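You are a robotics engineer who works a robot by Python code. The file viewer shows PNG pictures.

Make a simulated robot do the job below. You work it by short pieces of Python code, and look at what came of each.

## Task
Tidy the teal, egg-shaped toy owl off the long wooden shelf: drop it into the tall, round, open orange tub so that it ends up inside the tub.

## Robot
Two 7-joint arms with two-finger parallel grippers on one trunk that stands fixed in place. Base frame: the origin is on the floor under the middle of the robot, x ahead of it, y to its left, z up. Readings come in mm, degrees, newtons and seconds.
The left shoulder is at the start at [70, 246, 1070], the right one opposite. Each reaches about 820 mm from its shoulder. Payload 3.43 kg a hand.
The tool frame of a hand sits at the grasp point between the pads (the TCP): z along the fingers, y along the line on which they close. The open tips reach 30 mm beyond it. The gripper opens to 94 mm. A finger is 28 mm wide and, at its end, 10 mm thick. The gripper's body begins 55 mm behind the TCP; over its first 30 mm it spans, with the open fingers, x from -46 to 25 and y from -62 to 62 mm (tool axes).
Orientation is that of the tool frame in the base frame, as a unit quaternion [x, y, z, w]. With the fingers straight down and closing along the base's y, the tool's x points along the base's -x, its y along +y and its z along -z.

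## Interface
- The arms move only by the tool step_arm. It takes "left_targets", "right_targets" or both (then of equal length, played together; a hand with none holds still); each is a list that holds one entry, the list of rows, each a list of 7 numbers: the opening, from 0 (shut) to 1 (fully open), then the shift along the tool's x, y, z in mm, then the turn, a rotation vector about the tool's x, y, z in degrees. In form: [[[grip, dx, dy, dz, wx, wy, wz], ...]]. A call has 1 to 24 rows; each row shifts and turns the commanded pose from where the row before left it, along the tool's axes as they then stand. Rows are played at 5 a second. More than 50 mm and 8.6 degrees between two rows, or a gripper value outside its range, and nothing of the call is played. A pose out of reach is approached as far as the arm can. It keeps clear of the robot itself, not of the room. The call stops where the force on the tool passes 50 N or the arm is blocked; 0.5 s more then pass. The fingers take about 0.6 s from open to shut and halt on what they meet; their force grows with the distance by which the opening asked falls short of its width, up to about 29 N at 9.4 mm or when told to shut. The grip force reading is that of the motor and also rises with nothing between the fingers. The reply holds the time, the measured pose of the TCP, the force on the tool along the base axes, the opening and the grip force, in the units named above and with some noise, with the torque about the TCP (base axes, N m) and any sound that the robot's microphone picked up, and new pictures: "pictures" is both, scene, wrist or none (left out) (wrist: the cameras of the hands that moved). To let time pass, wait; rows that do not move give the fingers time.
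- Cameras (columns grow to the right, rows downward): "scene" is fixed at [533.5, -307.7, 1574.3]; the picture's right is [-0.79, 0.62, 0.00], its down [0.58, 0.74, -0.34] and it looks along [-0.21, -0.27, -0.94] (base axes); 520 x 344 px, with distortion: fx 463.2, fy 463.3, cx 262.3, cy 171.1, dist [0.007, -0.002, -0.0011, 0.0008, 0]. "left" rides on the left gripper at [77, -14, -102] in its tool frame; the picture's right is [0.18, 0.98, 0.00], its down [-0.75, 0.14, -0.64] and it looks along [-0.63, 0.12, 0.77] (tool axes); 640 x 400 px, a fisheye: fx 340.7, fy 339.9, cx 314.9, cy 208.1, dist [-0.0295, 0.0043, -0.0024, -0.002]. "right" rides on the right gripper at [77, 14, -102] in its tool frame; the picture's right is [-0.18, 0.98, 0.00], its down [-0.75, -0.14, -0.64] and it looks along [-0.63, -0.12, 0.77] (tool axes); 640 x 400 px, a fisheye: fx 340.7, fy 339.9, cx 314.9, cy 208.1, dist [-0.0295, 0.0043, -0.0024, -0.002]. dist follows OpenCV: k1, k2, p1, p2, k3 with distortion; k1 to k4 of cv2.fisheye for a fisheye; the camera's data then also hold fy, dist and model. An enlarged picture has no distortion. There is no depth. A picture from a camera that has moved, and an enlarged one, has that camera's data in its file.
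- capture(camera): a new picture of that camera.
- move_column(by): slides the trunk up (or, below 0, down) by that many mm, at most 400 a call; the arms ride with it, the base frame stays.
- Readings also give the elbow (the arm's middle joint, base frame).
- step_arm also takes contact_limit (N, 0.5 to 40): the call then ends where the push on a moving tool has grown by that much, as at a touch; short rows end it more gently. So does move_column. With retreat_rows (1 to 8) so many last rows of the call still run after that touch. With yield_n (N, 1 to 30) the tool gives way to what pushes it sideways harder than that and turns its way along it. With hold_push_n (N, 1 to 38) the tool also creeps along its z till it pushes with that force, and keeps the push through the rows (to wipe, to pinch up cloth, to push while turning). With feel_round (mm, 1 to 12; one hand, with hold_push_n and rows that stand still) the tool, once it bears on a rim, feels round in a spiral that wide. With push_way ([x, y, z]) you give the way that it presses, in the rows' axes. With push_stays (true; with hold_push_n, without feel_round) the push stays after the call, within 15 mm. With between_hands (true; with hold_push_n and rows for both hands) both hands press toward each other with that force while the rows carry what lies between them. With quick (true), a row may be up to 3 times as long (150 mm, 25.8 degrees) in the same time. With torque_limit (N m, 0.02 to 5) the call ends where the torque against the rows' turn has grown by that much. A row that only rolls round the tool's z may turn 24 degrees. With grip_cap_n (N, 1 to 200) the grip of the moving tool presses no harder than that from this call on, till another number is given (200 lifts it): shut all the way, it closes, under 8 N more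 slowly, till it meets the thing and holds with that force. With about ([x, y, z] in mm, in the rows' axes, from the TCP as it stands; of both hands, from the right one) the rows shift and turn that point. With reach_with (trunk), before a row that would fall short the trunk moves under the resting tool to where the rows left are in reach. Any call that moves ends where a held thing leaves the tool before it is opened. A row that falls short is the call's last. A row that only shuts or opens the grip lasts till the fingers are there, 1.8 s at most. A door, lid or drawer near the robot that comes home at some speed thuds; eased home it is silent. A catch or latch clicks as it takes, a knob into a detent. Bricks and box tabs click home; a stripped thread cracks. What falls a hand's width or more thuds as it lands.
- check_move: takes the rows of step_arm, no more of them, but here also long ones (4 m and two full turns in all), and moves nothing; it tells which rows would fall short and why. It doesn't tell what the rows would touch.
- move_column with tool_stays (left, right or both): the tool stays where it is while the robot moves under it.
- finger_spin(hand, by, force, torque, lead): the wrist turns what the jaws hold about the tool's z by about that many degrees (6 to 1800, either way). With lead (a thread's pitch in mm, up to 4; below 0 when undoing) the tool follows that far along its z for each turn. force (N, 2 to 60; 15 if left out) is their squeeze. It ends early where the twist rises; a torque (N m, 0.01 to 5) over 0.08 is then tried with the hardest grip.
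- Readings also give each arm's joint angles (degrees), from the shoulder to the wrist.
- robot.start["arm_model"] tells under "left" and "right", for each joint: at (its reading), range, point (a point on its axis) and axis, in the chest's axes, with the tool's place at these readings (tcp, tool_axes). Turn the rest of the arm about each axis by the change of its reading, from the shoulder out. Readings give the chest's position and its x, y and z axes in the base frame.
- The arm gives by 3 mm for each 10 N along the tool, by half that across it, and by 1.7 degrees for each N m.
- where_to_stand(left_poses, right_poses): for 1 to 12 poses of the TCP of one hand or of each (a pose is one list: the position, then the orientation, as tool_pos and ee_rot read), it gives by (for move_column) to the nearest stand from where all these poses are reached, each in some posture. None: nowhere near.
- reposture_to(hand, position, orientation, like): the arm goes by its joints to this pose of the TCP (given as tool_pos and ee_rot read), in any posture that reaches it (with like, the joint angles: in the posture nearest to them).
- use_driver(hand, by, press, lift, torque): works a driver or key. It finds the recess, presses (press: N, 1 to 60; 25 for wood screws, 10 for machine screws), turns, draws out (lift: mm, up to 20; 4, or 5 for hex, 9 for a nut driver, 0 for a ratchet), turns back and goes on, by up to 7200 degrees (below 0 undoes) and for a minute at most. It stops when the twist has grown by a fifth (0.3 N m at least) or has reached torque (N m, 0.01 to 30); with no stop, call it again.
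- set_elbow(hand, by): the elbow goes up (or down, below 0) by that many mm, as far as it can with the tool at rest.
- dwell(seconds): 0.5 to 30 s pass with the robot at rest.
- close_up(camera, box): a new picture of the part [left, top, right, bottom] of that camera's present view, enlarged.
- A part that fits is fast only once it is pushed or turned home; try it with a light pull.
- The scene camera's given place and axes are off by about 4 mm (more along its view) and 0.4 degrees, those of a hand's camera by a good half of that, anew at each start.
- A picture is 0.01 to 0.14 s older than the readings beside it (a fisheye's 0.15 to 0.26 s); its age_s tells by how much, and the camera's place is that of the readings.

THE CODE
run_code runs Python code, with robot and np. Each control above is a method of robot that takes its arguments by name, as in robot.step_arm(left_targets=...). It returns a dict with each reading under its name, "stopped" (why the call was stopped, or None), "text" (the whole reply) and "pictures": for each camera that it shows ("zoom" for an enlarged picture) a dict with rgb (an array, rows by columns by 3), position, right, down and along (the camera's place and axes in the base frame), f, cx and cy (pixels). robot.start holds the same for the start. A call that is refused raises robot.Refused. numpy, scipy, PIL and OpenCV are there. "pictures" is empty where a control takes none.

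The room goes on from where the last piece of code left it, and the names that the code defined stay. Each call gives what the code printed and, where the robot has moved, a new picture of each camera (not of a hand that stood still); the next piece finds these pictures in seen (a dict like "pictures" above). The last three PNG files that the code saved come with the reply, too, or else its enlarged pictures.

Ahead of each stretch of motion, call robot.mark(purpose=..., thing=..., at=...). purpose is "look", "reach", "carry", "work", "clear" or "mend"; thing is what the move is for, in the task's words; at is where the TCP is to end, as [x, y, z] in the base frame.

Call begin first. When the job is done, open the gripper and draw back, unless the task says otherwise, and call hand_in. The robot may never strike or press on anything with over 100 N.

Request:
begin()

```text
The code runs in /workdir/runs/start0.
t: 0.0
left_tool_pos: [559.9, -82.4, 991.8]
left_ee_rot: [0.0, 1.0, 0.0, 0.0]
left_contact_force: [0.1, 0.1, 0.0]
left_wrist_torque: [-0.03, 0.0, -0.02]
left_opening: 93.9
left_grip_force: 0.2
left_joint angles: [124.4, -18.9, 40.9, 44.7, 6.0, -98.2, 72.3]
left_elbow: [303.5, 134.7, 1202.4]
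right_tool_pos: [185.5, -595.9, 956.2]
right_ee_rot: [0.0, 1.0, 0.0, -0.001]
right_contact_force: [0.2, -0.1, -0.4]
right_wrist_torque: [-0.01, 0.01, 0.0]
right_opening: 93.8
right_grip_force: 0.0
right_joint angles: [115.4, 3.6, -93.4, 117.9, -142.2, 95.5, 31.0]
right_elbow: [331.1, -294.9, 1197.1]
trunk travel left (down, up): [-650.0, 190.0]
chest position: [0.8, 0.2, 1071.5]
chest axes: [[1.0, 0.0004, -0.0001], [-0.0004, 1.0, 0.0002], [0.0001, -0.0002, 1.0]]
at 0 s; pictures: scene, right, left
```

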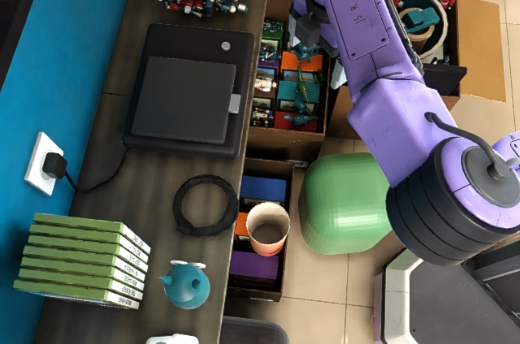

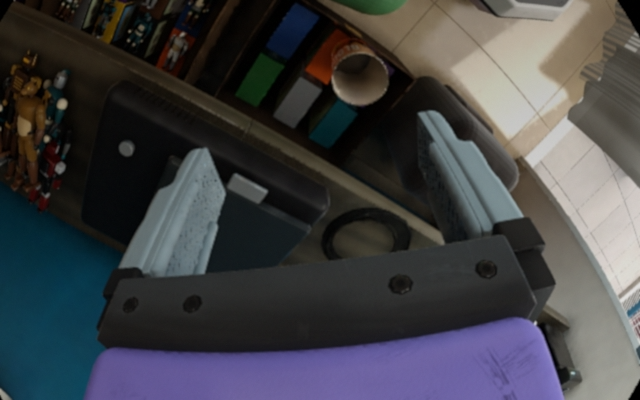

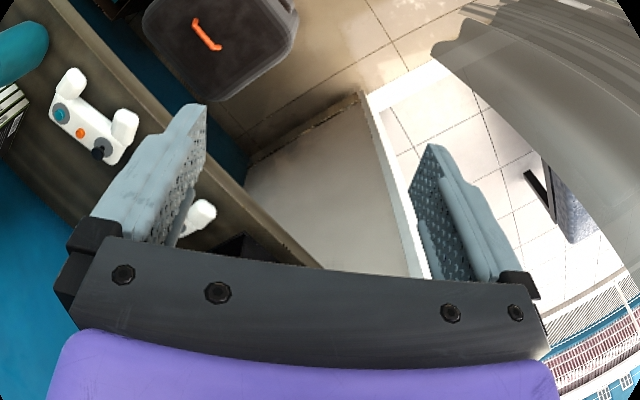

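```python
from PIL import Image
import cv2
print(robot.start.keys())
for k,p in robot.start['pictures'].items():
    print(k,{a:b for a,b in p.items() if a!='rgb'})
print(robot.start['arm_model'])
r=robot.close_up(camera='scene',box=[140,180,320,330]); z1=r['pictures']['zoom']; print({a:b for a,b in z1.items() if a!='rgb'},z1['rgb'].shape)
Image.fromarray(z1['rgb']).save('a.png')
r=robot.close_up(camera='scene',box=[145,250,225,320]); z2=r['pictures']['zoom']
Image.fromarray(z2['rgb']).save('b.png')
r=robot.close_up(camera='scene',box=[0,0,520,344]); z3=r['pictures']['zoom']
Image.fromarray(z3['rgb']).save('c.png')
```

```text
dict_keys(['stopped', 'text', 't', 'left_tool_pos', 'left_ee_rot', 'left_contact_force', 'left_wrist_torque', 'left_opening', 'left_grip_force', 'left_joint angles', 'left_elbow', 'right_tool_pos', 'right_ee_rot', 'right_contact_force', 'right_wrist_torque', 'right_opening', 'right_grip_force', 'right_joint angles', 'right_elbow', 'trunk travel left (down, up)', 'chest position', 'chest axes', 'pictures', 'arm_model'])
scene {'position': array([ 533.5, -307.7, 1574.3]), 'right': array([-0.7864,  0.6177,  0.    ]), 'down': array([ 0.58  ,  0.7385, -0.3438]), 'along': array([-0.2123, -0.2704, -0.939 ]), 'f': 463.2, 'cx': 262.3, 'cy': 171.1, 'fy': 463.3, 'dist': array([ 0.007 , -0.002 , -0.0011,  0.0008,  0.    ]), 'model': 'radial', 'age_s': 0.093}
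right {'position': array([ 108.6, -579.7, 1058.9]), 'right': array([ 0.1843,  0.9829, -0.0022]), 'down': array([ 0.7538, -0.14  ,  0.6421]), 'along': array([ 0.6308, -0.12  , -0.7667]), 'f': 340.7, 'cx': 314.9, 'cy': 208.1, 'fy': 339.9, 'dist': array([-0.0295,  0.0043, -0.0024, -0.002 ]), 'model': 'fisheye', 'age_s': 0.248}
left {'position': array([ 483.7,  -95.5, 1094.4]), 'right': array([-1.848e-01,  9.827e-01,  2.000e-04]), 'down': array([0.7531, 0.1416, 0.6425]), 'along': array([ 0.6314,  0.1189, -0.7663]), 'f': 340.7, 'cx': 314.9, 'cy': 208.1, 'fy': 339.9, 'dist': array([-0.0295,  0.0043, -0.0024, -0.002 ]), 'model': 'fisheye', 'age_s': 0.228}
{'left': {'at': [124.38, -18.88, 40.89, 44.67, 6.02, -98.18, 72.25], 'range': [[-66.0, 170.0], [-23.0, 147.0], [-147.0, 147.0], [2.0, 144.0], [-164.0, 164.0], [-164.0, 164.0], [-172.0, 172.0]], 'point': [[69.9, 177.3, 0.0], [69.9, 246.5, 0.0], [137.7, 218.4, 46.4], [303.4, 134.5, 132.7], [392.8, 69.6, 144.3], [559.4, -81.8, 111.9], [559.4, -81.9, 56.9]], 'axis': [[0.0, -1.0, 0.0002], [-0.5648, 0.0002, 0.8252], [-0.7808, 0.3235, -0.5345], [0.5716, 0.7152, -0.4021], [-0.7326, 0.6656, 0.1424], [-0.8251, -0.2636, 0.4997], [-0.0008, 0.0007, 1.0]], 'slides': [False, False, False, False, False, False, False], 'tcp': [559.6, -82.0, -78.1], 'tool_axes': [[-1.0, 0.0, -0.0008], [0.0, 1.0, -0.0007], [0.0008, -0.0007, -1.0]]}, 'right': {'at': [115.42, 3.64, -93.38, 117.91, -142.19, 95.51, 30.96], 'range': [[-66.0, 170.0], [-23.0, 147.0], [-147.0, 147.0], [2.0, 144.0], [-164.0, 164.0], [-164.0, 164.0], [-172.0, 172.0]], 'point': [[69.9, -176.8, 0.1], [69.9, -246.0, 0.1], [148.1, -251.5, 37.4], [328.4, -293.9, 125.0], [297.9, -400.5, 117.6], [185.3, -594.0, 77.2], [185.4, -594.0, 22.2]], 'axis': [[0.0, -1.0, 0.0002], [0.4294, -0.0002, -0.9031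], [0.9013, -0.0634, 0.4286], [0.4253, -0.059, -0.9031], [-0.4948, -0.8507, -0.1775], [0.4458, -0.7432, -0.499], [0.0007, -0.0012, -1.0]], 'slides': [False, False, False, False, False, False, False], 'tcp': [185.5, -594.2, -112.8], 'tool_axes': [[-1.0, 0.0001, -0.0007], [0.0001, 1.0, -0.0012], [0.0007, -0.0012, -1.0]]}}
{'position': array([ 533.5, -307.7, 1574.3]), 'right': array([-0.7864,  0.6177,  0.    ]), 'down': array([ 0.58  ,  0.7385, -0.3438]), 'along': array([-0.2123, -0.2704, -0.939 ]), 'f': 1070.4, 'cx': 334.5, 'cy': -20.7, 'age_s': 0.093} (347, 520, 3)
at 0 s; pictures: a.png, b.png, c.png
```

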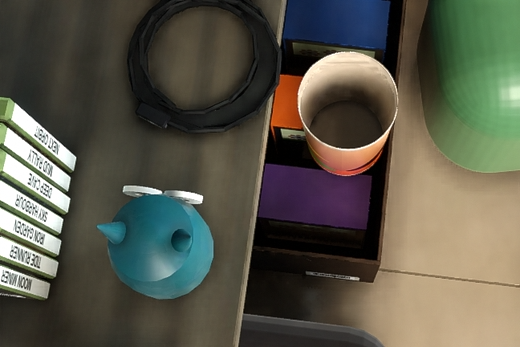

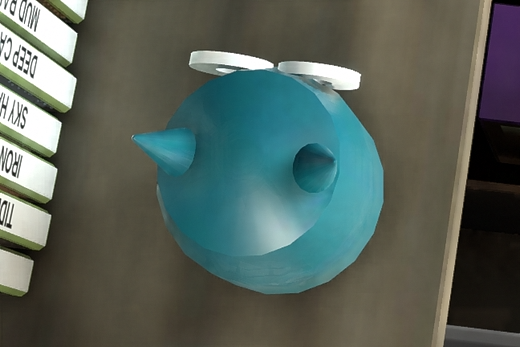

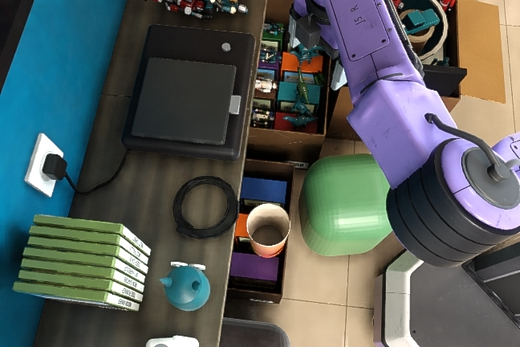

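```python
def ray(p,u,v):
    f=p['f']; fy=p.get('fy',f)
    K=np.array([[f,0,p['cx']],[0,fy,p['cy']],[0,0,1]])
    pt=np.array([[[u,v]]],float)
    if p.get('model')=='fisheye':
        x,y=cv2.fisheye.undistortPoints(pt,K,np.array(p['dist']))[0,0]
    elif p.get('model')=='radial':
        x,y=cv2.undistortPoints(pt,K,np.array(p['dist']))[0,0]
    else:
        x,y=(u-p['cx'])/f,(v-p['cy'])/fy
    d=p['right']*x+p['down']*y+p['along']
    return np.array(p['position']),d/np.linalg.norm(d)
def proj(p,X):
    X=np.atleast_2d(X).astype(float)-p['position']
    c=np.stack([X@p['right'],X@p['down'],X@p['along']],1)
    f=p['f']; fy=p.get('fy',f)
    K=np.array([[f,0,p['cx']],[0,fy,p['cy']],[0,0,1]])
    if p.get('model')=='fisheye':
        return cv2.fisheye.projectPoints(c[None],np.zeros(3),np.zeros(3),K,np.array(p['dist']))[0][0]
    d=np.array(p['dist']) if p.get('model')=='radial' else np.zeros(5)
    return cv2.projectPoints(c,np.zeros(3),np.zeros(3),K,d)[0][:,0]
def atz(p,u,v,z):
    o,d=ray(p,u,v); return o+d*(z-o[2])/d[2]
def tri(*rs):
    A=np.zeros((3,3));b=np.zeros(3)
    for o,d in rs:
        M=np.eye(3)-np.outer(d,d);A+=M;b+=M@o
    X=np.linalg.solve(A,b)
    return X,[round(float(np.linalg.norm(np.cross(X-o,d))),1) for o,d in rs]
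S0=robot.start['pictures']
def zoom(cam,box,name):
    z=robot.close_up(camera=cam,box=box)['pictures']['zoom']
    Image.fromarray(z['rgb']).save(name); print(name,z['rgb'].shape,{a:b for a,b in z.items() if a!='rgb'})
    return z
zr=zoom('right',[300,20,420,120],'a.png')
zl=zoom('left',[0,0,160,170],'b.png')
zs=zoom('scene',[230,190,310,270],'c.png')
```

```text
a.png (640, 640, 3) {'position': array([ 108.6, -579.7, 1058.9]), 'right': array([ 0.1843,  0.9829, -0.0022]), 'down': array([ 0.7538, -0.14  ,  0.6421]), 'along': array([ 0.6308, -0.12  , -0.7667]), 'f': 1550.3, 'cx': 76.7, 'cy': 1031.2, 'age_s': 0.248}
b.png (640, 640, 3) {'position': array([ 483.7,  -95.5, 1094.4]), 'right': array([-1.848e-01,  9.827e-01,  2.000e-04]), 'down': array([0.7531, 0.1416, 0.6425]), 'along': array([ 0.6314,  0.1189, -0.7663]), 'f': 316.5, 'cx': 678.4, 'cy': 678.4, 'age_s': 0.228}
c.png (347, 520, 3) {'position': array([ 533.5, -307.7, 1574.3]), 'right': array([-0.7864,  0.6177,  0.    ]), 'down': array([ 0.58  ,  0.7385, -0.3438]), 'along': array([-0.2123, -0.2704, -0.939 ]), 'f': 2006.3, 'cx': 226.7, 'cy': -82.0, 'age_s': 0.093}
at 0 s; pictures: a.png, b.png, c.png
```

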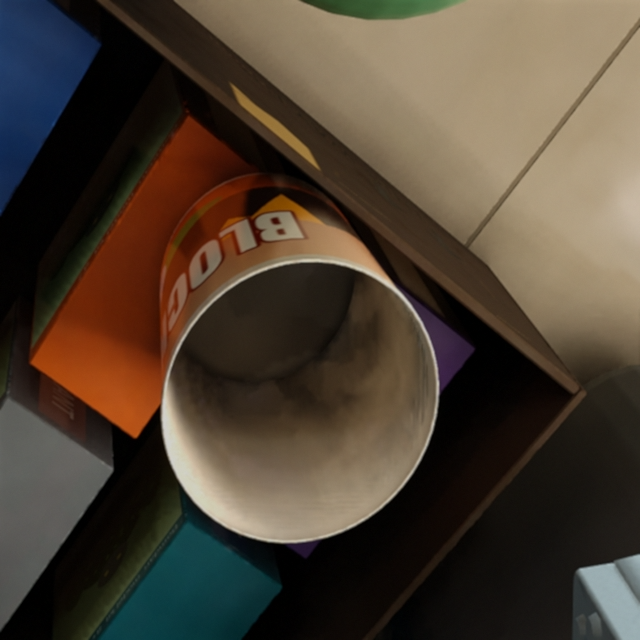

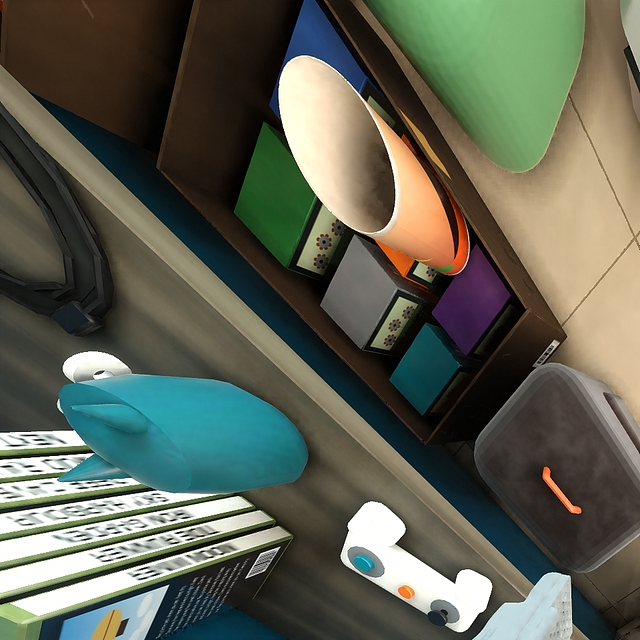

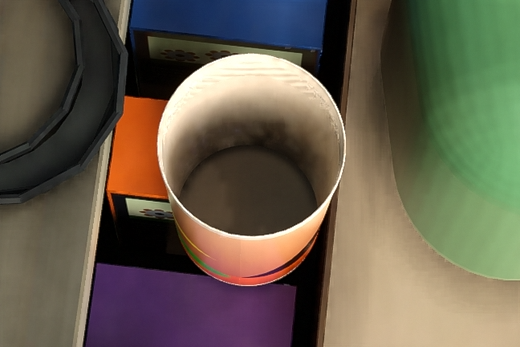

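```python
from scipy.optimize import least_squares
np.set_printoptions(precision=1,suppress=True)
print('ear near',tri(ray(zl,71,408),ray(z2,335,160)))
print('ear far',tri(ray(zl,58,479),ray(z2,132,138)))
rim={'zs':(zs,[(158,142),(252,54),(346,145),(250,236),(185,80),(320,82),(186,210),(317,211)]),
'zr':(zr,[(300,258),(162,405),(297,542),(439,395),(200,310),(400,298),(200,508),(398,498)]),
'zl':(zl,[(302,56),(278,92),(372,236),(396,195),(320,199),(370,106)])}
def res(x):
    out=[]
    for p,pts in rim.values():
        for u,v in pts:
            X=atz(p,u,v,x[2]); out.append(np.linalg.norm(X[:2]-x[:2])-x[3])
    return out
s=least_squares(res,[300,-500,400,50]); print(s.x,np.array(s.fun))
print({a:b for a,b in z2.items() if a!='rgb'})
zl2=zoom('left',[0,10,60,95],'a.png')
```

```text
ear near (array([ 550.6, -431.9,  859.3]), [5.8, 5.8])
ear far (array([ 594.9, -476.4,  858.3]), [6.7, 6.7])
[ 336.  -527.6  408.3   57.1] [  4.2 -12.4  -4.5   9.3  -4.2 -11.7   9.8   4.2   2.    2.6  -2.4  -3.6
   3.6  -2.5   0.7  -2.2  10.2   9.   -8.7  -6.6  -3.8   7.2]
{'position': array([ 533.5, -307.7, 1574.3]), 'right': array([-0.8,  0.6,  0. ]), 'down': array([ 0.6,  0.7, -0.3]), 'along': array([-0.2, -0.3, -0.9]), 'f': 2292.3, 'cx': 642.8, 'cy': -390.6, 'age_s': 0.093}
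a.png (640, 640, 3) {'position': array([ 483.7,  -95.5, 1094.4]), 'right': array([-0.2,  1. ,  0. ]), 'down': array([0.8, 0.1, 0.6]), 'along': array([ 0.6,  0.1, -0.8]), 'f': 377.5, 'cx': 809.3, 'cy': 809.3, 'age_s': 0.228}
at 0 s; pictures: a.png
```

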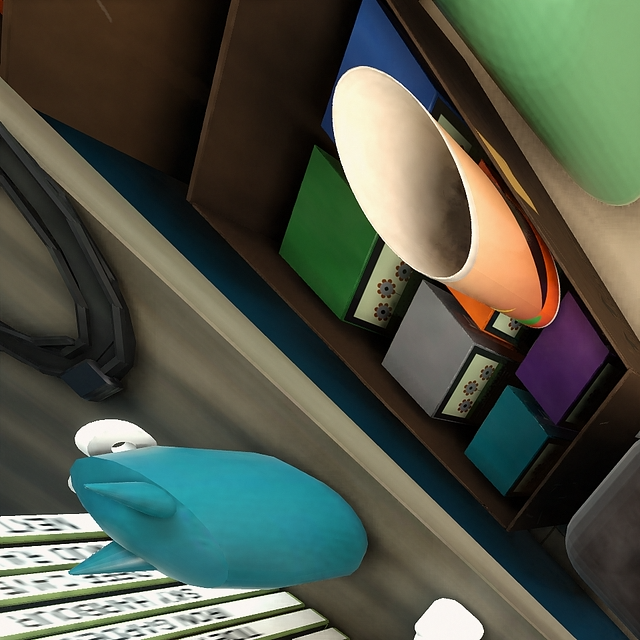

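```python
np.set_printoptions(precision=2,suppress=True)
zsA=zoom('scene',[100,220,220,344],'a.png')
zlA=zoom('left',[0,40,150,170],'b.png')
zrA=zoom('right',[200,0,420,160],'c.png')
for n in 'abc':
    im=Image.open(n+'.png'); im.resize((im.width*2,im.height*2),Image.LANCZOS).save(n+'.png')
```

```text
a.png (347, 520, 3) {'position': array([ 533.5, -307.7, 1574.3]), 'right': array([-0.79,  0.62,  0.  ]), 'down': array([ 0.58,  0.74, -0.34]), 'along': array([-0.21, -0.27, -0.94]), 'f': 1295.5, 'cx': 546.1, 'cy': -137.0, 'age_s': 0.093}
b.png (640, 640, 3) {'position': array([ 483.7,  -95.5, 1094.4]), 'right': array([-0.18,  0.98,  0.  ]), 'down': array([0.75, 0.14, 0.64]), 'along': array([ 0.63,  0.12, -0.77]), 'f': 556.1, 'cx': 936.0, 'cy': 604.6, 'age_s': 0.228}
c.png (640, 640, 3) {'position': array([ 108.6, -579.7, 1058.9]), 'right': array([ 0.18,  0.98, -0.  ]), 'down': array([ 0.75, -0.14,  0.64]), 'along': array([ 0.63, -0.12, -0.77]), 'f': 811.1, 'cx': 335.4, 'cy': 682.4, 'age_s': 0.248}
at 0 s; pictures: a.png, b.png, c.png
```

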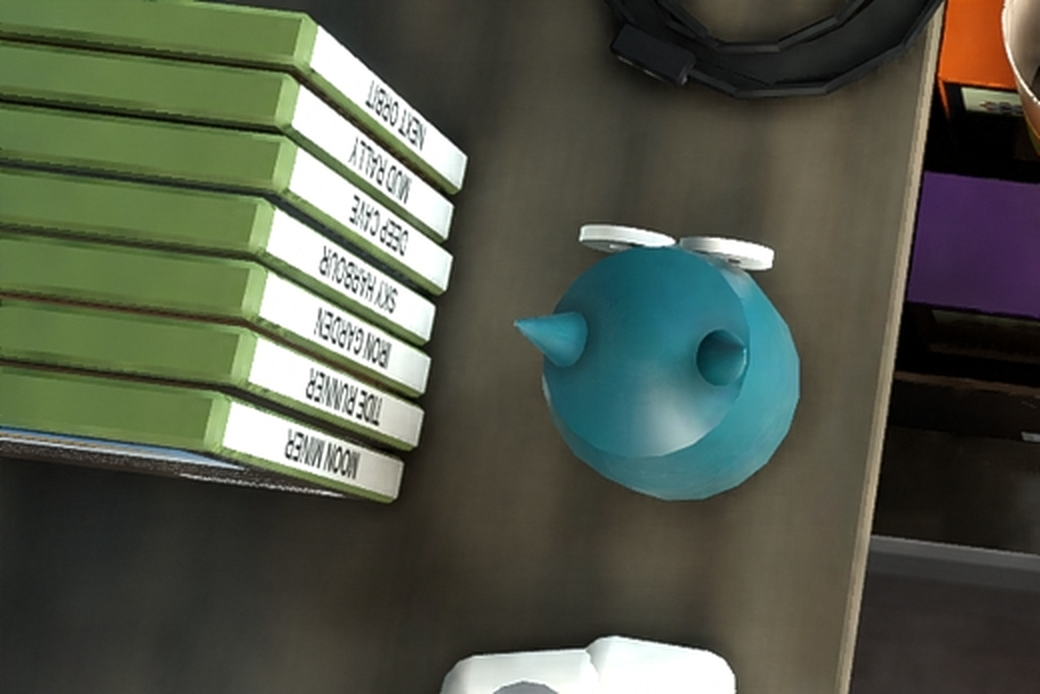

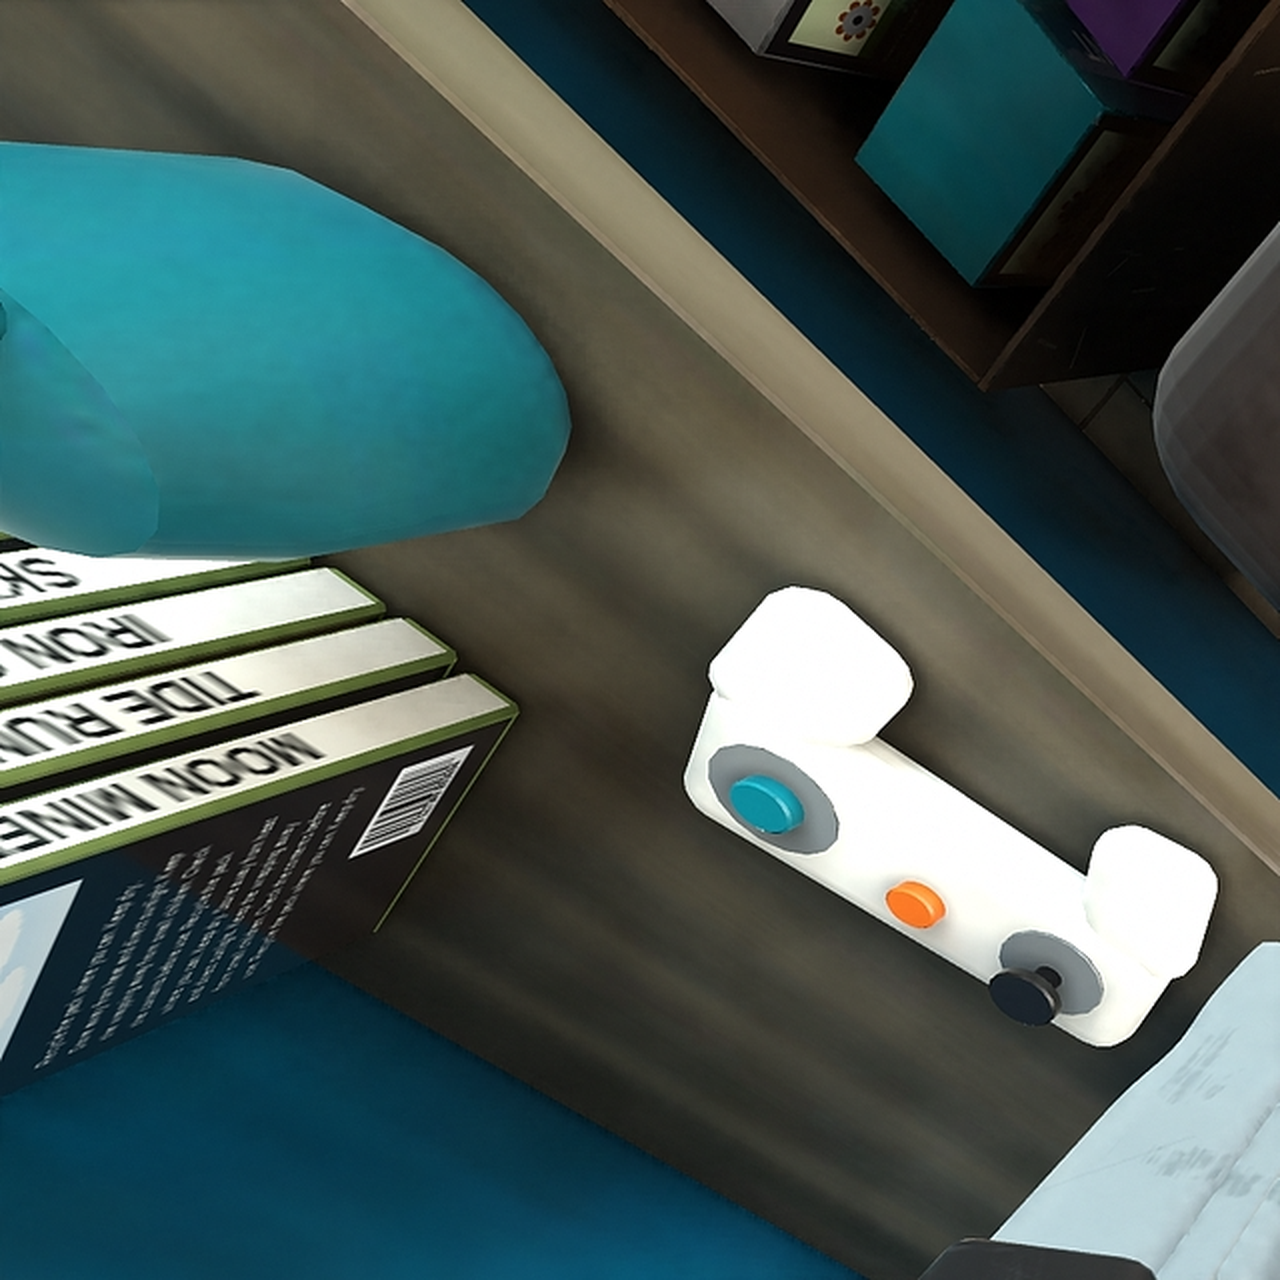

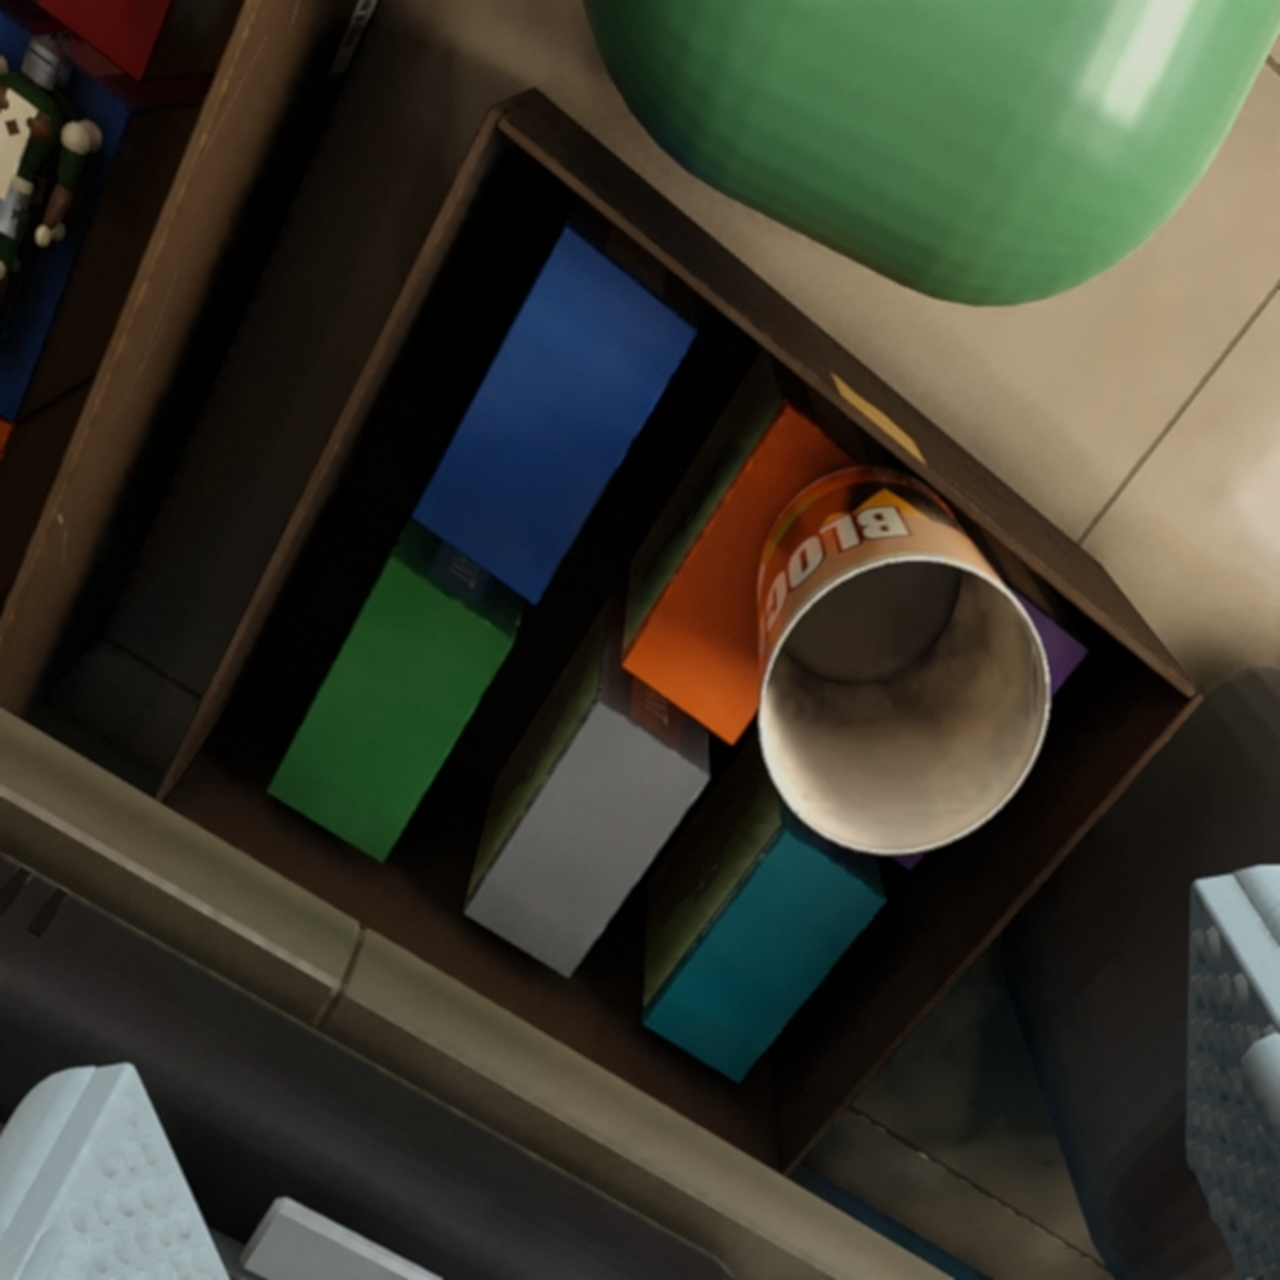

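```python
from scipy.spatial.transform import Rotation as R
H=lambda u,v:((u-0.5)/2,(v-0.5)/2)
F={
'moon':[('s',zsA,H(398,499)),('l',zlA,H(518,711))],
'earN':[('s',zsA,H(745,353)),('l',zl2,(84,486))],
'earF':[('s',zsA,H(515,323)),('l',zl2,(69,573))],
'cart1':[('s',z1,(380,262)),('r',zrA,H(1201,697)),('l',zl,(527,309))],
'teal1':[('r',zrA,H(643,1025)),('l',zlA,H(856,159))],
'teal2':[('r',zrA,H(740,1082)),('l',zlA,H(975,284))],
'teal3':[('r',zrA,H(886,900)),('l',zlA,H(1103,110))],
'purp':[('r',zrA,H(1088,652)),('l',zl,(514,294)),('s',z1,(368,230))],
'gray1':[('r',zrA,H(465,913)),('l',zl2,(383,357))],
'gray2':[('r',zrA,H(570,977)),('l',zl2,(432,419))],
'gray3':[('r',zrA,H(709,774)),('l',zl2,(477,343))],
'gr1':[('r',zrA,H(268,792)),('l',zl2,(279,249))],
'gr2':[('r',zrA,H(383,861)),('l',zl2,(342,320))],
'blue':[('r',zrA,H(697,331)),('s',zs,(322,50))],
'or':[('r',zrA,H(733,744)),('s',zs,(108,192))],
}
for k,o in F.items(): print(k,tri(*[ray(p,*uv) for c,p,uv in o]))
def corr(p,x):
    q=dict(p); Rm=R.from_rotvec(np.radians(x[3:])).as_matrix()
    q['position']=p['position']+x[:3]
    for a in('right','down','along'): q[a]=Rm@p[a]
    return q
ci={'s':0,'r':1,'l':2}
def res(x):
    out=[]
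    C=x[:18].reshape(3,6)
    for k,o in F.items():
        ps=[corr(p,C[ci[c]]) for c,p,uv in o]
        rs=[ray(p,*oo[2]) for p,oo in zip(ps,o)]
        X,_=tri(*rs)
        for oo,d in rs: out+=list(np.cross(X-oo,d)/1.0)
    for c,key in (('s','zs'),('r','zr'),('l','zl')):
        p,pts=rim[key]; p=corr(p,C[ci[c]])
        for u,v in pts:
            X=atz(p,u,v,x[20]); out.append((np.linalg.norm(X[:2]-x[18:20])-x[21])/1.5)
    out+=list(C[0]/[3,3,5,.3,.3,.3])+list(C[1]/[1.6,1.6,1.6,.17,.17,.17])+list(C[2]/[1.6,1.6,1.6,.17,.17,.17])
    return out
s=least_squares(res,[0]*18+[336,-527,408,57],diff_step=None,x_scale='jac'); C=s.x[:18].reshape(3,6);print(C,s.x[18:],s.cost)
for k,o in F.items(): print(k,tri(*[ray(corr(p,C[ci[c]]),*uv) for c,p,uv in o]))
print(np.array(s.fun[-40:-18]))
```

```text
moon (array([ 666.38, -483.67,  734.35]), [5.7, 5.7])
earN (array([ 550.69, -430.92,  859.98]), [6.3, 6.3])
earF (array([ 595.2 , -476.52,  858.87]), [6.3, 6.3])
cart1 (array([ 405.15, -376.31,  257.88]), [11.6, 2.7, 9.9])
teal1 (array([ 542.15, -678.07,  221.63]), [2.8, 2.8])
teal2 (array([ 588.99, -629.33,  221.31]), [2.9, 2.9])
teal3 (array([ 494.2 , -534.29,  219.83]), [1.9, 1.9])
purp (array([ 388.1 , -417.62,  207.28]), [5.0, 11.7, 11.1])
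gray1 (array([ 452.79, -756.71,  226.62]), [6.3, 6.3])
gray2 (array([ 507.5 , -713.67,  220.  ]), [1.3, 1.3])
gray3 (array([ 409.33, -616.55,  216.08]), [3.2, 3.2])
gr1 (array([ 371.96, -840.4 ,  227.97]), [3.9, 3.9])
gr2 (array([ 421.83, -795.8 ,  222.45]), [2.0, 2.0])
blue (array([ 224.31, -590.35,  166.46]), [1.0, 1.0])
or (array([ 411.74, -602.5 ,  176.14]), [2.7, 2.7])
[[-2.52 -0.07  5.62 -0.26  0.52 -0.11]
 [-0.4   1.11  0.93  0.21 -0.    0.05]
 [ 1.12 -1.09 -1.51 -0.03 -0.15  0.13]] [ 332.   -527.31  414.63   56.34] 37.47251426123041
moon (array([ 663.29, -487.07,  732.75]), [0.9, 0.9])
earN (array([ 547.62, -434.73,  857.58]), [0.3, 0.3])
earF (array([ 592.45, -480.49,  856.65]), [0.3, 0.3])
cart1 (array([ 400.79, -376.95,  268.44]), [0.8, 0.7, 1.0])
teal1 (array([ 544.6 , -675.42,  222.48]), [0.4, 0.4])
teal2 (array([ 591.15, -626.51,  222.76]), [0.1, 0.1])
teal3 (array([ 496.26, -531.67,  221.82]), [1.4, 1.4])
purp (array([ 383.81, -417.94,  218.37]), [2.9, 2.7, 0.5])
gray1 (array([ 455.66, -754.6 ,  226.24]), [3.1, 3.1])
gray2 (array([ 510.11, -711.13,  220.51]), [1.9, 1.9])
gray3 (array([ 411.82, -614.15,  216.99]), [0.2, 0.2])
gr1 (array([ 375.02, -838.8 ,  226.7 ]), [0.5, 0.5])
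gr2 (array([ 424.77, -793.77,  221.88]), [1.3, 1.3])
blue (array([ 217.83, -586.45,  218.94]), [0.2, 0.2])
or (array([ 398.4 , -599.17,  217.9 ]), [0.2, 0.2])
[ 0.   -0.7  -0.48 -0.36 -0.09 -0.51  0.04 -0.47  0.47 -0.26 -0.56 -0.11
  0.44 -0.77 -0.39  0.91 -0.03  0.85  0.98 -0.73  0.01  1.76]
at 0 s; pictures: none, as the robot has not moved
```

```python
cs=lambda p:corr(p,C[0]); cr=lambda p:corr(p,C[1]); cl=lambda p:corr(p,C[2])
def owlmask(p,seed):
    hsv=cv2.cvtColor(p['rgb'],cv2.COLOR_RGB2HSV)
    m=((hsv[...,0]>85)&(hsv[...,0]<100)&(hsv[...,1]>50)&(hsv[...,2]>45)).astype(np.uint8)
    m=cv2.morphologyEx(m,cv2.MORPH_OPEN,np.ones((3,3)))
    n,l=cv2.connectedComponents(m); m=(l==l[seed[1],seed[0]]).astype(np.uint8)
    c=max(cv2.findContours(m,cv2.RETR_EXTERNAL,cv2.CHAIN_APPROX_NONE)[0],key=len)
    m2=np.zeros_like(m); cv2.drawContours(m2,[c],0,1,-1); return m2,c
ms,c_s=owlmask(z2,(260,180)); ml,c_l=owlmask(zl2,(250,520))
th=np.linspace(0,2*np.pi,48,endpoint=False)
def ring(c,z,r): return np.stack([c[0]+r*np.cos(th),c[1]+r*np.sin(th),np.full_like(th,z)],1)
# head ring
hs=[(158,170),(250,69),(250,256),(338,150),(310,97),(305,235),(187,228),(190,92)]
hl=[(205,565),(185,518),(140,477),(90,457),(195,585),(71,468),(150,568)]
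def r2(x):
    return [np.linalg.norm(atz(cs(z2),*q,x[2])[:2]-x[:2])-x[3] for q in hs]+[np.linalg.norm(atz(cl(zl2),*q,x[2])[:2]-x[:2])-x[3] for q in hl]
s2=least_squares(r2,[570,-450,830,30]);print(s2.x,np.array(s2.fun))
oc=s2.x[:2]
for z in range(730,860,6):
    out=[]
    for p,c in((cs(z2),c_s),(cl(zl2),c_l)):
        best=0
        for r in np.arange(1,50,.5):
            uv=proj(p,ring(oc,z,r))
            if min(cv2.pointPolygonTest(c,(float(a),float(b)),True) for a,b in uv)>-2.5: best=r
            else: break
        out.append(best)
    print(z,out)
sc=cs(S0['scene'])
e1=atz(sc,265,0,732);e2=atz(sc,218,344,732);print('edge',e1,e2)
ed=(e2-e1)/np.linalg.norm(e2-e1); en=np.array([-ed[1],ed[0],0]); print(ed,en,'tub off edge',(np.array([332,-527.3,732])-e1)@en,'owl',(np.array([*oc,732])-e1)@en)
for uv in [(398,499),(466,157)]: print('book foot',atz(cs(zsA),*H(*uv),732))
b0=atz(cs(zsA),*H(398,499),732)
print('book top',tri(ray(cs(zsA),*H(222,455)),(b0,np.array([0,0,1.]))))
```

```text
[ 568.91 -457.22  831.65   28.14] [ 1.32  0.46  1.9  -0.14 -1.51  1.94  0.34  1.5  -4.34 -0.73  1.91  0.67
  0.08 -2.02 -1.36]
730 [np.float64(32.0), np.float64(27.0)]
736 [np.float64(33.0), np.float64(30.5)]
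742 [np.float64(34.0), np.float64(33.5)]
748 [np.float64(34.5), np.float64(35.5)]
754 [np.float64(34.5), np.float64(36.0)]
760 [np.float64(34.5), np.float64(35.5)]
766 [np.float64(35.0), np.float64(36.0)]
772 [np.float64(34.0), np.float64(36.0)]
778 [np.float64(33.5), np.float64(36.0)]
784 [np.float64(33.5), np.float64(36.0)]
790 [np.float64(33.0), np.float64(36.0)]
796 [np.float64(33.0), np.float64(35.0)]
802 [np.float64(32.5), np.float64(33.5)]
808 [np.float64(32.0), np.float64(32.5)]
814 [np.float64(31.5), np.float64(31.5)]
820 [np.float64(31.0), np.float64(30.5)]
826 [np.float64(30.0), np.float64(29.5)]
832 [np.float64(28.5), np.float64(24.5)]
838 [np.float64(27.5), np.float64(15.5)]
844 [np.float64(26.5), np.float64(6.5)]
850 [np.float64(25.0), 0]
856 [np.float64(23.5), 0]
edge [  69.24 -877.95  732.  ] [ 586.41 -354.53  732.  ]
[0.7  0.71 0.  ] [-0.71  0.7   0.  ] tub off edge 59.53894910975457 owl -59.7303837863367
book foot [ 662.53 -487.56  732.  ]
book foot [ 586.12 -564.87  732.  ]
book top (array([ 663.29, -486.99,  907.86]), [0.9, 0.9])
at 0 s; pictures: none, as the robot has not moved
```

```python
from scipy.spatial.transform import Slerp
from scipy.interpolate import CubicSpline
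last=robot.start
def pose(r=None):
    r=r or last
    return np.array(r['right_tool_pos'],float),R.from_quat(r['right_ee_rot'])
def rows_from(P,Q,G,start=None):
    p,q=start or pose(); out=[]
    for pn,qn,g in zip(P,Q,G):
        out.append([float(g),*map(float,q.inv().apply(pn-p)),*map(float,np.degrees((q.inv()*qn).as_rotvec()))]); p,q=pn,qn
    return out
def bez(ctrl,n,ease=True):
    ctrl=np.array(ctrl,float); t=np.linspace(0,1,400)
    from math import comb
    k=len(ctrl)-1
    c=sum(comb(k,i)*((1-t)**(k-i)*t**i)[:,None]*ctrl[i] for i in range(k+1))
    L=np.r_[0,np.cumsum(np.linalg.norm(np.diff(c,axis=0),axis=1))]
    u=np.arange(1,n+1)/n
    if ease: u=(1-np.cos(np.pi*u))/2
    return np.stack([np.interp(u*L[-1],L,c[:,j]) for j in range(3)],1),u
Qg=R.from_matrix(np.stack([-ed,en,[0,0,-1]],1)); print(Qg.as_quat(),np.linalg.det(np.stack([-ed,en,[0,0,-1]],1)))
tub=np.array([332,-527.3,414.6])
q=list(Qg.as_quat())
print(robot.where_to_stand(right_poses=[[569,-457,915]+q,[569,-457,810]+q,[332,-527,448]+q,[280,-475,700]+q])['text'])
W=[np.array([569,-457,915.]),np.array([569,-457,810.]),np.array([569,-457,860.]),np.array([400,-400,850.]),np.array([290,-470,560.]),np.array([332,-527,520.]),np.array([332,-527,448.])]
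print(robot.check_move(right_targets=[rows_from(W,[Qg]*7,[1]*7)])['text'])
```

```text
[-0.39  0.92  0.    0.  ] 1.0000000000000002
by: -100.0
every row is in reach
at 0 s; pictures: scene
```

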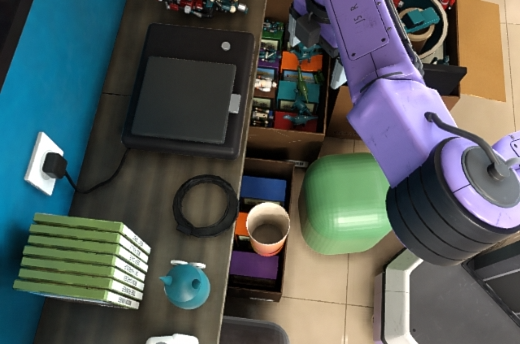

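```python
p0,q0=pose()
A=np.array([569,-457,915.])
P,u=bez([p0,[480,-490,965],A],15)
sl=Slerp([0,1],R.concatenate([q0,Qg]))
rows=rows_from(P,[sl(x) for x in u],[1]*len(P))
print(np.linalg.norm(np.array(rows)[:,1:4],axis=1))
robot.mark(purpose='reach',thing='teal toy owl',at=[569,-457,810])
last=robot.step_arm(right_targets=[rows]); print(last['text'])
```

```text
[ 4.51 13.34 21.59 28.89 34.93 39.44 42.23 43.17 42.23 39.44 34.92 28.88
 21.58 13.34  4.51]
t: 3.5
left_tool_pos: [560.1, -82.7, 991.6]
left_ee_rot: [0.0, 1.0, 0.0, 0.0]
left_contact_force: [0.2, -0.3, -0.7]
left_wrist_torque: [0.02, 0.02, -0.01]
left_opening: 93.9
left_grip_force: 0.1
left_joint angles: [124.3, -18.9, 40.9, 44.6, 6.0, -98.2, 72.3]
left_elbow: [303.5, 134.7, 1202.4]
right_tool_pos: [569.4, -456.0, 917.7]
right_ee_rot: [-0.386, 0.923, 0.002, 0.0]
right_contact_force: [-0.2, 1.5, -0.6]
right_wrist_torque: [0.0, -0.01, -0.03]
right_opening: 93.8
right_grip_force: 0.0
right_joint angles: [102.1, -14.7, -78.3, 71.1, -136.4, 104.0, 47.4]
right_elbow: [351.6, -199.1, 1124.9]
right joints allow a turn about the tool's z of: [150.0, -240.0]
trunk travel left (down, up): [-650.0, 190.0]
chest position: [0.8, 0.1, 1071.4]
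chest axes: [[1.0, 0.0, -0.0002], [0.0, 1.0, 0.0003], [0.0002, -0.0003, 1.0]]
at 3 s; pictures: scene, right
```

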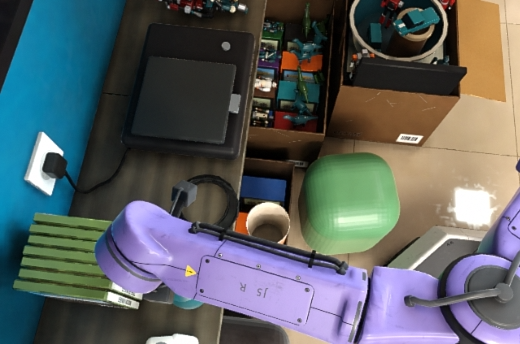

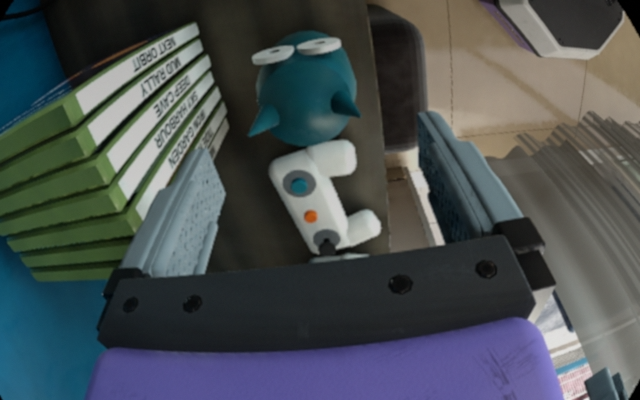

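```python
zo=zoom('right',[230,15,380,160],'a.png')
print('earN',proj(zo,[547.62,-434.73,857.58]),'earF',proj(zo,[592.45,-480.49,856.65]))
im=np.clip((zo['rgb']/255.)**0.7*255,0,255).astype(np.uint8); Image.fromarray(im).save('a.png')
im=im.copy()
for z,r in[(732,27),(760,35),(785,36),(831,29)]:
    cv2.polylines(im,[proj(zo,ring(oc,z,r)).round().astype(np.int32)],True,(255,255,0),1)
Image.fromarray(im).save('b.png')
```

```text
a.png (640, 640, 3) {'position': array([ 504.1, -501.1, 1018.2]), 'right': array([-0.57,  0.82,  0.01]), 'down': array([0.63, 0.43, 0.64]), 'along': array([ 0.53,  0.37, -0.77]), 'f': 1227.5, 'cx': 363.2, 'cy': 814.8, 'age_s': 0.238}
earN [[572.7  474.03]] earF [[128.23 543.92]]
at 3 s; pictures: a.png, b.png
```

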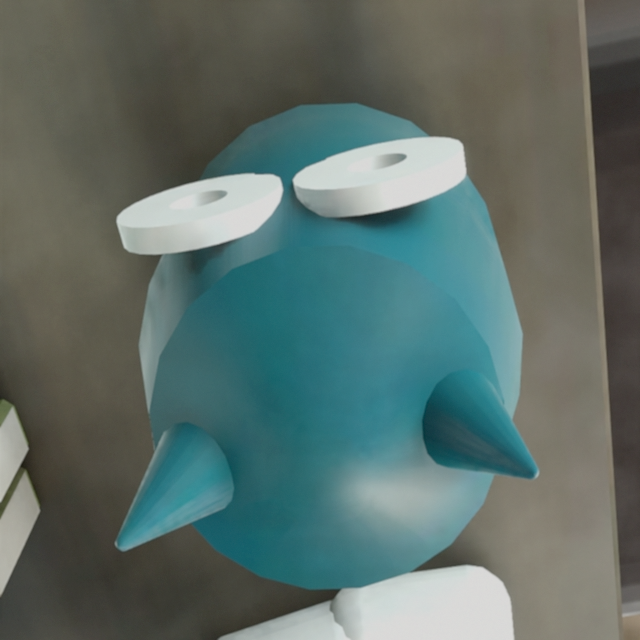

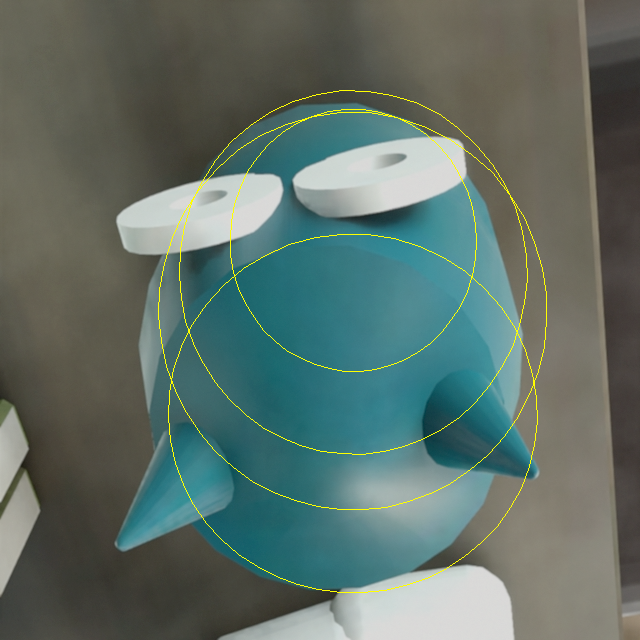

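```python
def corrm(p,x): # error fixed in the camera's own axes
    B=np.stack([p['right'],p['down'],p['along']],1)
    return corr(p,np.r_[B@x[:3],B@x[3:]])
zb=zoom('right',[150,10,260,150],'a.png')
zf=zoom('right',[130,90,500,290],'b.png')
p,q=pose()
im=zf['rgb'].copy()
for sy in(-1,1):
    pts=[p+q.apply([x,sy*y,z]) for x,y,z in[(-14,47,-10),(-14,47,30),(14,47,30),(14,47,-10),(14,47,30),(14,57,30)]]
    cv2.polylines(im,[proj(zf,pts).round().astype(np.int32)],False,(255,255,0),1)
Image.fromarray(im).resize((1280,1280),Image.LANCZOS).save('b.png')
```

```text
a.png (640, 640, 3) {'position': array([ 504.1, -501.1, 1018.2]), 'right': array([-0.57,  0.82,  0.01]), 'down': array([0.63, 0.43, 0.64]), 'along': array([ 0.53,  0.37, -0.77]), 'f': 1118.3, 'cx': 758.5, 'cy': 834.7, 'age_s': 0.238}
b.png (640, 640, 3) {'position': array([ 504.1, -501.1, 1018.2]), 'right': array([-0.57,  0.82,  0.01]), 'down': array([0.63, 0.43, 0.64]), 'along': array([ 0.53,  0.37, -0.77]), 'f': 497.1, 'cx': 319.6, 'cy': 353.2, 'age_s': 0.238}
at 3 s; pictures: a.png, b.png
```

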